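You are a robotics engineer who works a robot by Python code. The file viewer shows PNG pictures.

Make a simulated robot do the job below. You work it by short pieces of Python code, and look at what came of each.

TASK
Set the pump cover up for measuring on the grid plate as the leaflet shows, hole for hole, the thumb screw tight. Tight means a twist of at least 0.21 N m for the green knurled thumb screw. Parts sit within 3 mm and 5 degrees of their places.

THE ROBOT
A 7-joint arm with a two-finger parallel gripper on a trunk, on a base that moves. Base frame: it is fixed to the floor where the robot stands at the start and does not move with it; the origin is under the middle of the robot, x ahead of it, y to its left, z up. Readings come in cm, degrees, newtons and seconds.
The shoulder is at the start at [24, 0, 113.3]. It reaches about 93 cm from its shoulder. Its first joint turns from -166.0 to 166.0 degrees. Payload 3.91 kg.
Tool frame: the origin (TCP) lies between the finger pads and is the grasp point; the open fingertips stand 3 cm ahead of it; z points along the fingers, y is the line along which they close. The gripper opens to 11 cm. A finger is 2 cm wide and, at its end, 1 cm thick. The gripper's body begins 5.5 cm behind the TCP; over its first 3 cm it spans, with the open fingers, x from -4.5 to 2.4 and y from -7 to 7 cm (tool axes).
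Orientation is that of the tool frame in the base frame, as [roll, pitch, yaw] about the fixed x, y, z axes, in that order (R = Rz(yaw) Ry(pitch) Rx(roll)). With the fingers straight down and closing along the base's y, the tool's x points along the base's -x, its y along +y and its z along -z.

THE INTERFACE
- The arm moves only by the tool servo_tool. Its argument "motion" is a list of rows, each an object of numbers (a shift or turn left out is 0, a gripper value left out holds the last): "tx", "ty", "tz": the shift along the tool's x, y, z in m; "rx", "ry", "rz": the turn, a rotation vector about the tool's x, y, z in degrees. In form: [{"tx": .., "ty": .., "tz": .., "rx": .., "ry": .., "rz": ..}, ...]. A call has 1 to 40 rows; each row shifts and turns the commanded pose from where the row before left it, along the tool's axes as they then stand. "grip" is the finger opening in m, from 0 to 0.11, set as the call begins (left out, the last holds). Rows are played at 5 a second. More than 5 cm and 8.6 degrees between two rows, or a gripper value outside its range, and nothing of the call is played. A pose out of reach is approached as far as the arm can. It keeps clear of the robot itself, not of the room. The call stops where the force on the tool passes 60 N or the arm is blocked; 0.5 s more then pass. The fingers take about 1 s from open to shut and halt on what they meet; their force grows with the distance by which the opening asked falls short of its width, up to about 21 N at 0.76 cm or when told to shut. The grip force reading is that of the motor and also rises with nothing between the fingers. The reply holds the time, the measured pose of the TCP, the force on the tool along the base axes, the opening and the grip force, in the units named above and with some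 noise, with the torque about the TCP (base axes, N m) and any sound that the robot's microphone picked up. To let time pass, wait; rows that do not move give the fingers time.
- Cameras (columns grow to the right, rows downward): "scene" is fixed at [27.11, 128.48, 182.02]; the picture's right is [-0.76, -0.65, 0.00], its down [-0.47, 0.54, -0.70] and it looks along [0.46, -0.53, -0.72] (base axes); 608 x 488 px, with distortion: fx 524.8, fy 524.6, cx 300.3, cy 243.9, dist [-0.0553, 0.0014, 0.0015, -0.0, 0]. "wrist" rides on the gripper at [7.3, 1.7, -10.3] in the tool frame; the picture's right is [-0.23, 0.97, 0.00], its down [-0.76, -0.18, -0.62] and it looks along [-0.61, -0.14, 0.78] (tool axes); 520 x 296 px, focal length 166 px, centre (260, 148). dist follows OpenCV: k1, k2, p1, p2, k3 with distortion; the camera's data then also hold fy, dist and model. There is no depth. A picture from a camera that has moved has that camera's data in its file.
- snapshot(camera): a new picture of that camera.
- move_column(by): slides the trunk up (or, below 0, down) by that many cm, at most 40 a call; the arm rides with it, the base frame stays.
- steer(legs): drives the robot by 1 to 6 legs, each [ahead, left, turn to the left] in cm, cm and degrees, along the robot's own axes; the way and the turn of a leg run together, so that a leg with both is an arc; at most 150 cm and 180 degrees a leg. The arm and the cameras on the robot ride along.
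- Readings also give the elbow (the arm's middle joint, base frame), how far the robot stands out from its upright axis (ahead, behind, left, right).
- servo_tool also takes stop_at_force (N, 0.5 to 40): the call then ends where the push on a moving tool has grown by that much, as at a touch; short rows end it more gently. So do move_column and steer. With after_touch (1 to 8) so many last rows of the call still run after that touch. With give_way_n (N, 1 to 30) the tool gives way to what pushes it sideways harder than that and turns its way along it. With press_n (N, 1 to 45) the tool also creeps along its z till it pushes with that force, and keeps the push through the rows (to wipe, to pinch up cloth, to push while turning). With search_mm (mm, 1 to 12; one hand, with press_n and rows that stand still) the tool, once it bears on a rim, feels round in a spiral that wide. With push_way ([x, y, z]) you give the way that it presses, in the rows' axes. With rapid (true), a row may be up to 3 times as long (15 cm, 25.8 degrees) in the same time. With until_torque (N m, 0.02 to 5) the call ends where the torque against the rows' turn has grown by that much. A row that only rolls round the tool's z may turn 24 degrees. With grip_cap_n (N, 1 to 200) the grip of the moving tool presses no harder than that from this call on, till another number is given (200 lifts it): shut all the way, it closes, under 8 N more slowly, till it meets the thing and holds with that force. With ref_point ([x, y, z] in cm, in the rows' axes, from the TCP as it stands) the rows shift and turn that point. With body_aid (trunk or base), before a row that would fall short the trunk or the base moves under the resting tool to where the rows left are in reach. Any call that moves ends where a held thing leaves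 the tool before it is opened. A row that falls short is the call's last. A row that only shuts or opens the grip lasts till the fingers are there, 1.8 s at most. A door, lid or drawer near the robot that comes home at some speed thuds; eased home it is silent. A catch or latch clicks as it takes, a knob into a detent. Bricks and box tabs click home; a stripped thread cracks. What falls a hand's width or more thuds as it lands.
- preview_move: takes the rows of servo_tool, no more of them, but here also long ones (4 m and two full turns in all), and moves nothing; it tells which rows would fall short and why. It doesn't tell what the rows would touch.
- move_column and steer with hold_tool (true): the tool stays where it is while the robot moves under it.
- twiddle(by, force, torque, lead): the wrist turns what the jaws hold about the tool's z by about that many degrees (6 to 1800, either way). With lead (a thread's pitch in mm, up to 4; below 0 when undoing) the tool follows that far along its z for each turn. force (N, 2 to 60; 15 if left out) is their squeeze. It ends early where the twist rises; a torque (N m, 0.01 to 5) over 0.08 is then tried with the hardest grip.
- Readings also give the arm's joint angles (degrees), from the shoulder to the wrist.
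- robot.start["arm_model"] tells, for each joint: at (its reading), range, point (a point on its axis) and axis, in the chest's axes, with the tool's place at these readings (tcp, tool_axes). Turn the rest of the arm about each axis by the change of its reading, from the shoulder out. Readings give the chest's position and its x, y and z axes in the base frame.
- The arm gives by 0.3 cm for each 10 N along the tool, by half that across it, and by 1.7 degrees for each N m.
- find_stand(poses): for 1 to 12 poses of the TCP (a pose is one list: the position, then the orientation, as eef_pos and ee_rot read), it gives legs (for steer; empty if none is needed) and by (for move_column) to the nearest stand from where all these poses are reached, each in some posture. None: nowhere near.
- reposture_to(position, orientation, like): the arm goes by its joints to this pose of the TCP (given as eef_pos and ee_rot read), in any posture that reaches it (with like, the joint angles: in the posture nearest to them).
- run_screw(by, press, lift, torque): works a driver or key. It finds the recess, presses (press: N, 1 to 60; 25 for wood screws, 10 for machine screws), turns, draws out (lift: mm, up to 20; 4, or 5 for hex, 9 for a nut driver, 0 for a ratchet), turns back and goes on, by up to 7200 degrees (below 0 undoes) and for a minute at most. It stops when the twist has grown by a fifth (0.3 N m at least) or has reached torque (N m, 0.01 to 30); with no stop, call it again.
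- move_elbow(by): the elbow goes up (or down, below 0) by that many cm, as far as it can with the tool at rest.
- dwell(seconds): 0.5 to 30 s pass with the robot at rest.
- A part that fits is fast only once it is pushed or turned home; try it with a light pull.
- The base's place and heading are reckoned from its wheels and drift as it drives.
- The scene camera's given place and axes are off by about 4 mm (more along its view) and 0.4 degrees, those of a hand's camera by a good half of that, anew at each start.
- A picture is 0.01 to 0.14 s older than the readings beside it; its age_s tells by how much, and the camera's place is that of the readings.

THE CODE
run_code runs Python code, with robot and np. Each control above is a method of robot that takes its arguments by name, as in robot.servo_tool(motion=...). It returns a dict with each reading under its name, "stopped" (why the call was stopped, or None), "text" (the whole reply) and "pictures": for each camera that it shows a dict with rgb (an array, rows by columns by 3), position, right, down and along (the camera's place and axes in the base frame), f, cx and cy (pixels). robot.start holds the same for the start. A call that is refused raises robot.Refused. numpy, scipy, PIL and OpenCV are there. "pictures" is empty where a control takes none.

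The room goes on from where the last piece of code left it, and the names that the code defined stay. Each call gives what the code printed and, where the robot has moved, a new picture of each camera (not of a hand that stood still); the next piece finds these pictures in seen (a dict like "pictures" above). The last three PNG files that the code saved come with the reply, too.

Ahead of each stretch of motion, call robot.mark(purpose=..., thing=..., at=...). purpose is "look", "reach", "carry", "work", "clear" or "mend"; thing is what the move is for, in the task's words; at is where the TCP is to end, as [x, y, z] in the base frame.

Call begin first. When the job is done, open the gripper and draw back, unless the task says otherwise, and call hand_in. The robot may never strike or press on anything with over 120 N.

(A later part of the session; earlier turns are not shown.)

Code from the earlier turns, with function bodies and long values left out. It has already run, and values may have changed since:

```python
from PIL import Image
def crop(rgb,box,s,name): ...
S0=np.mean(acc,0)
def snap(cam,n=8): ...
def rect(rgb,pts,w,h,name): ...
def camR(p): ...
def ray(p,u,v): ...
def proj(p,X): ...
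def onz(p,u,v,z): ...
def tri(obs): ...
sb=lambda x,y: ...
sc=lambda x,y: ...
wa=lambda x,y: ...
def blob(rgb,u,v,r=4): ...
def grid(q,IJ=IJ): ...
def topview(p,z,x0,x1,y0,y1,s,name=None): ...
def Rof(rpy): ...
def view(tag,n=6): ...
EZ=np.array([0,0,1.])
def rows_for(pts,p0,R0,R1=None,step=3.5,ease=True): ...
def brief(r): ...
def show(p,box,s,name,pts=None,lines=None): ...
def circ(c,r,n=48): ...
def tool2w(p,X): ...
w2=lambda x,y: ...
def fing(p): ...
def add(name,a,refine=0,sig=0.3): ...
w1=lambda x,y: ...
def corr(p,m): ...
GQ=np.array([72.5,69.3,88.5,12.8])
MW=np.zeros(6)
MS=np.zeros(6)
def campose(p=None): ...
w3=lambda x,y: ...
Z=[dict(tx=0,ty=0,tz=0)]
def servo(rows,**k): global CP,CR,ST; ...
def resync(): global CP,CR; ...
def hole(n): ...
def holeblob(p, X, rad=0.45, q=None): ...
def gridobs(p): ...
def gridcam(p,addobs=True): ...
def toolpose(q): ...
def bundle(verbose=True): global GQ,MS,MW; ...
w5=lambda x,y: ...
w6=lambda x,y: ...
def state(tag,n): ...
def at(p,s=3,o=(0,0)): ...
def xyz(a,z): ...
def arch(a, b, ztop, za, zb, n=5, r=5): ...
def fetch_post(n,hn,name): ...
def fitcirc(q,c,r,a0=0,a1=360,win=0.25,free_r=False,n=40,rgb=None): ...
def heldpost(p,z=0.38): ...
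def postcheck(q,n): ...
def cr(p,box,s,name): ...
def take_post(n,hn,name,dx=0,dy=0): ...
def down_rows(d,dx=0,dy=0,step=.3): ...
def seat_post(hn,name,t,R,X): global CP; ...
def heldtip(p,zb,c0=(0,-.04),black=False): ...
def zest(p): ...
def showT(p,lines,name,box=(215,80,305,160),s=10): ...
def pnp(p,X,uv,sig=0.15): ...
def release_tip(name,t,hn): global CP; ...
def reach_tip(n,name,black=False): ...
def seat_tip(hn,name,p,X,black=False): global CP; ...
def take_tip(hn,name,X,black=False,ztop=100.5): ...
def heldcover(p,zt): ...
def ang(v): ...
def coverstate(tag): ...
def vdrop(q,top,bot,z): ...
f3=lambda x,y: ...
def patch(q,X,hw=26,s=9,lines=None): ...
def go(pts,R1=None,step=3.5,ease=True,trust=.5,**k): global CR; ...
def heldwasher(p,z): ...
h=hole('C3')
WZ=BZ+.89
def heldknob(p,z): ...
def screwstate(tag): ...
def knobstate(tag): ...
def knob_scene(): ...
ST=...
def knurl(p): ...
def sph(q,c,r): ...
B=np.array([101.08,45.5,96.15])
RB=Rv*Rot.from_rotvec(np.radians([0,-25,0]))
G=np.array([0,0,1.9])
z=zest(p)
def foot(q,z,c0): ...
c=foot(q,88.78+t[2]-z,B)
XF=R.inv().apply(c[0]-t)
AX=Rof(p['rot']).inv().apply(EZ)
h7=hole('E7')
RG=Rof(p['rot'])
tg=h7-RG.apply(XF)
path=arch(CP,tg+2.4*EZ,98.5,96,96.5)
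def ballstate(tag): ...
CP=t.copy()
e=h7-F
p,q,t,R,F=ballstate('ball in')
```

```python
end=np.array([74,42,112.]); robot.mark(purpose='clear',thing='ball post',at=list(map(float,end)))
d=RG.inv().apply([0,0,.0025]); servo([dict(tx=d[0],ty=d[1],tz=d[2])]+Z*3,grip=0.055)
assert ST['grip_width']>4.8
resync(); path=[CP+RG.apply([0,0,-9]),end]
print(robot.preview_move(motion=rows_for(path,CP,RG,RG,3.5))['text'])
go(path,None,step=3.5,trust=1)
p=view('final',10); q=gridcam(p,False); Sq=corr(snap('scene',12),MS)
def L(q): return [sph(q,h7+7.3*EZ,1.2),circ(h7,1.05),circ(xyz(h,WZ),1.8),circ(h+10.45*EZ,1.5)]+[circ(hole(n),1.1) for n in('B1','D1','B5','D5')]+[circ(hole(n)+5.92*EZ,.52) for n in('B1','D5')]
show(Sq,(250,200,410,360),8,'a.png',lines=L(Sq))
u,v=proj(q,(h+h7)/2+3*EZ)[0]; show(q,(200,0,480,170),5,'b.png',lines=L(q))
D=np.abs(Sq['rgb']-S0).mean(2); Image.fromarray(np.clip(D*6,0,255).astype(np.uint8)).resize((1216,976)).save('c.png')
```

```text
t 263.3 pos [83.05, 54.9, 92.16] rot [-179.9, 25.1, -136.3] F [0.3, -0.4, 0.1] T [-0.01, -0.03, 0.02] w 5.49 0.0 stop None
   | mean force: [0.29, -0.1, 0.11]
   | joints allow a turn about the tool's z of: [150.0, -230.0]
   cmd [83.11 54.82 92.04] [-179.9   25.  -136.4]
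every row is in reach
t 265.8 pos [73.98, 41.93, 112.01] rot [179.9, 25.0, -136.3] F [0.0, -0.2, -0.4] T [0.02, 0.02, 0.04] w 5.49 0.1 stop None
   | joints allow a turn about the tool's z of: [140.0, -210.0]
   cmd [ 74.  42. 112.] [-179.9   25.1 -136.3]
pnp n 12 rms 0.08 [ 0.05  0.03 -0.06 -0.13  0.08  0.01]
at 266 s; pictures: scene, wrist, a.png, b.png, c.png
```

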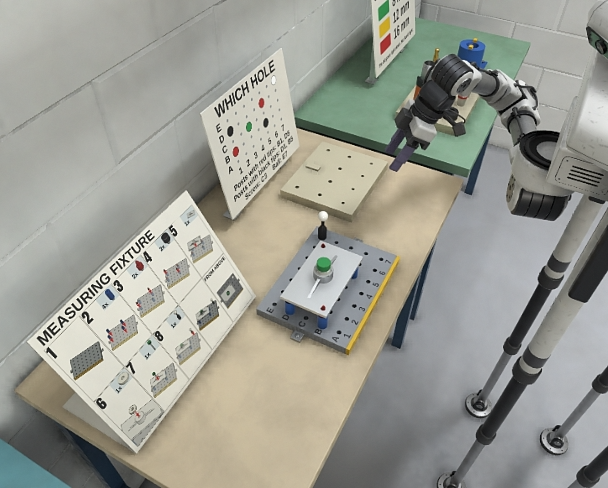

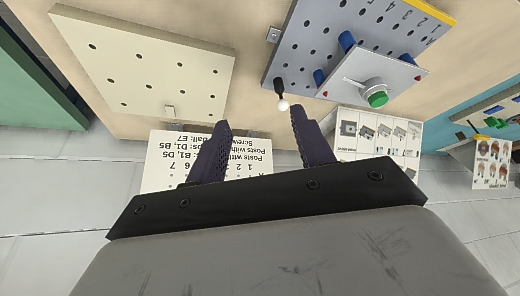

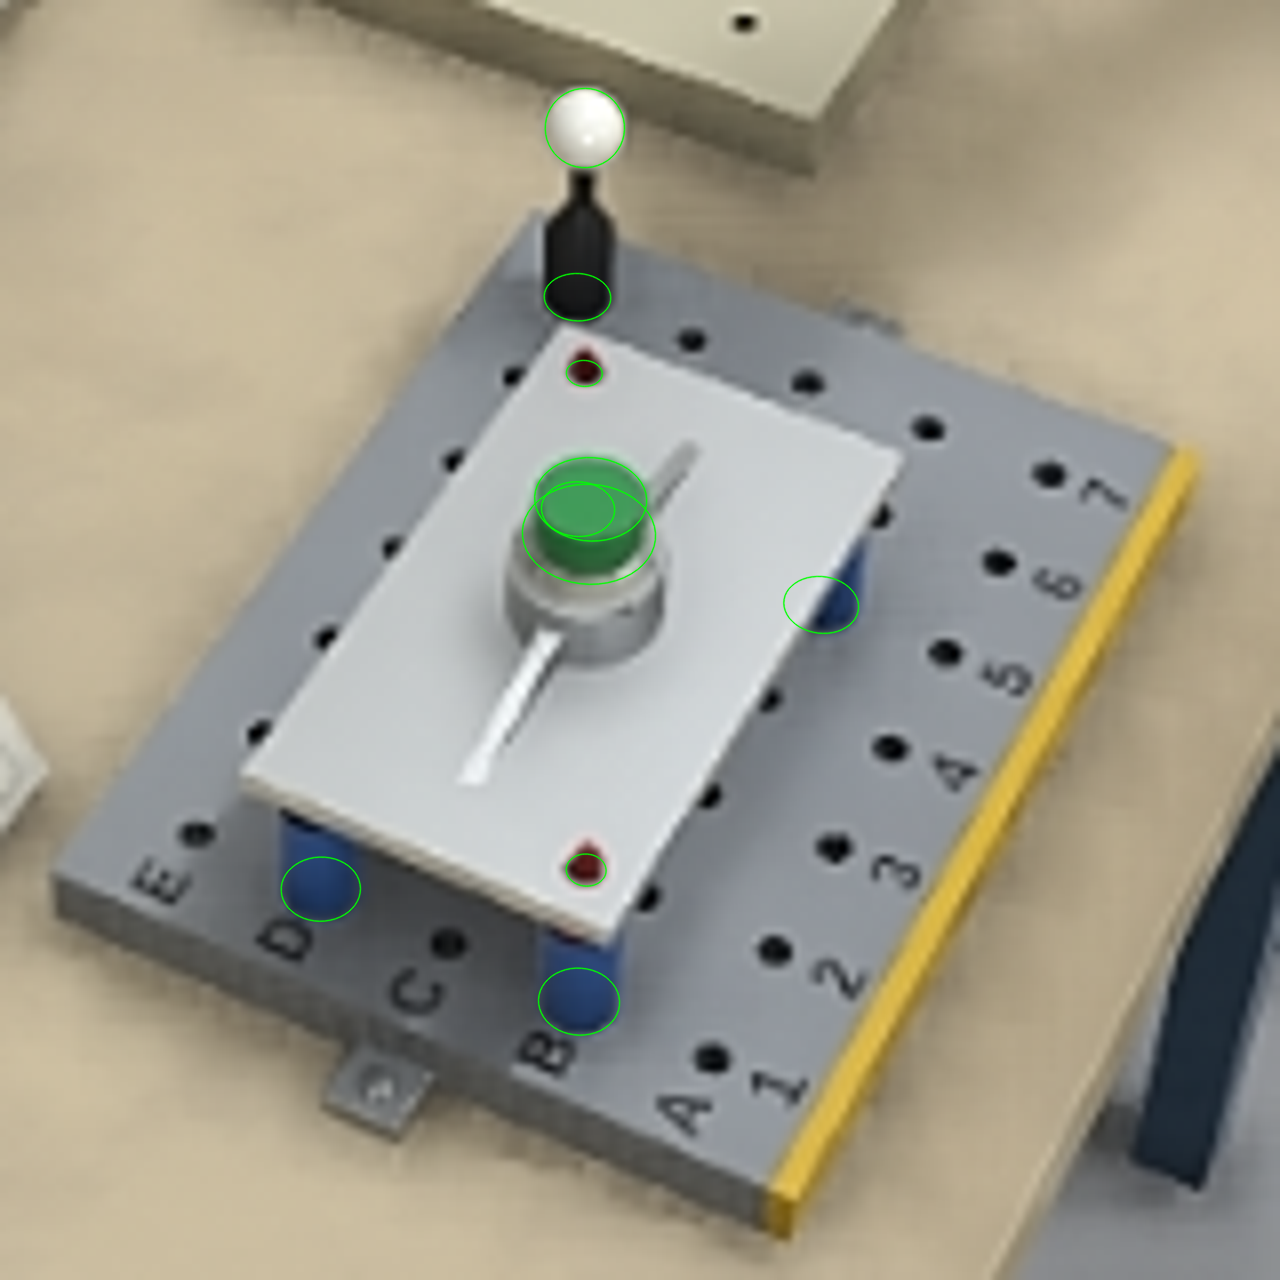

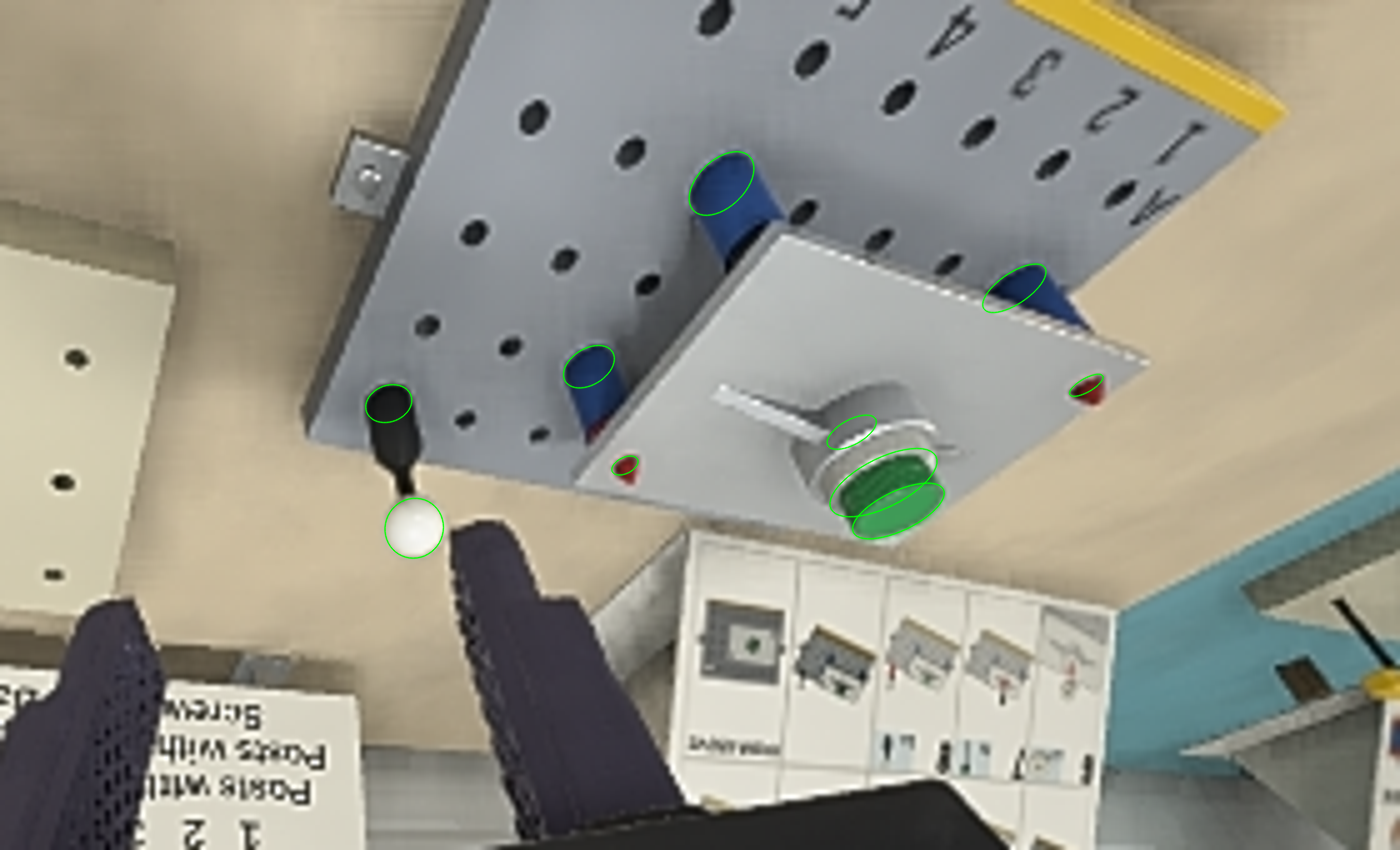

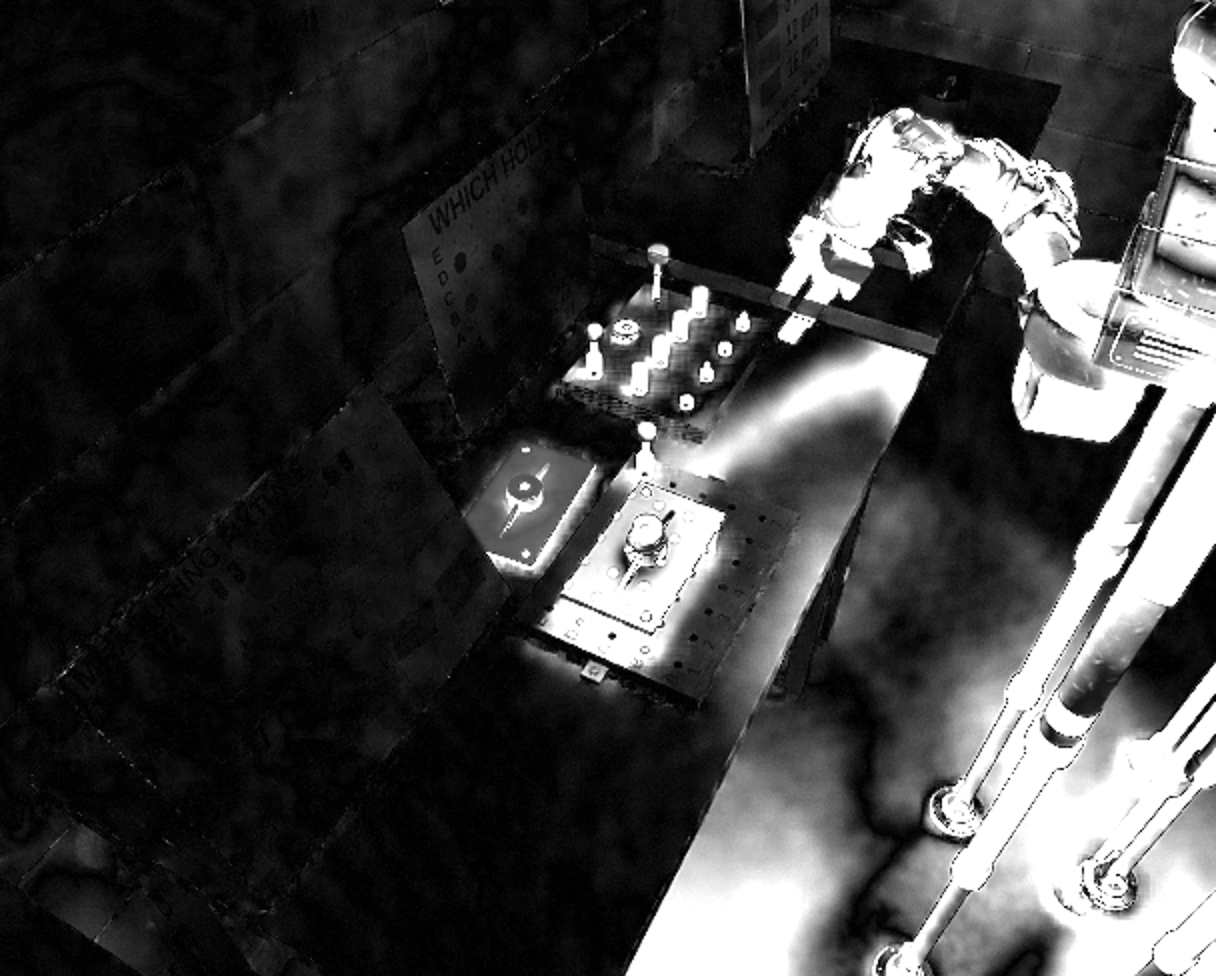

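Request:
hand_in()

```text
Handed in.
```

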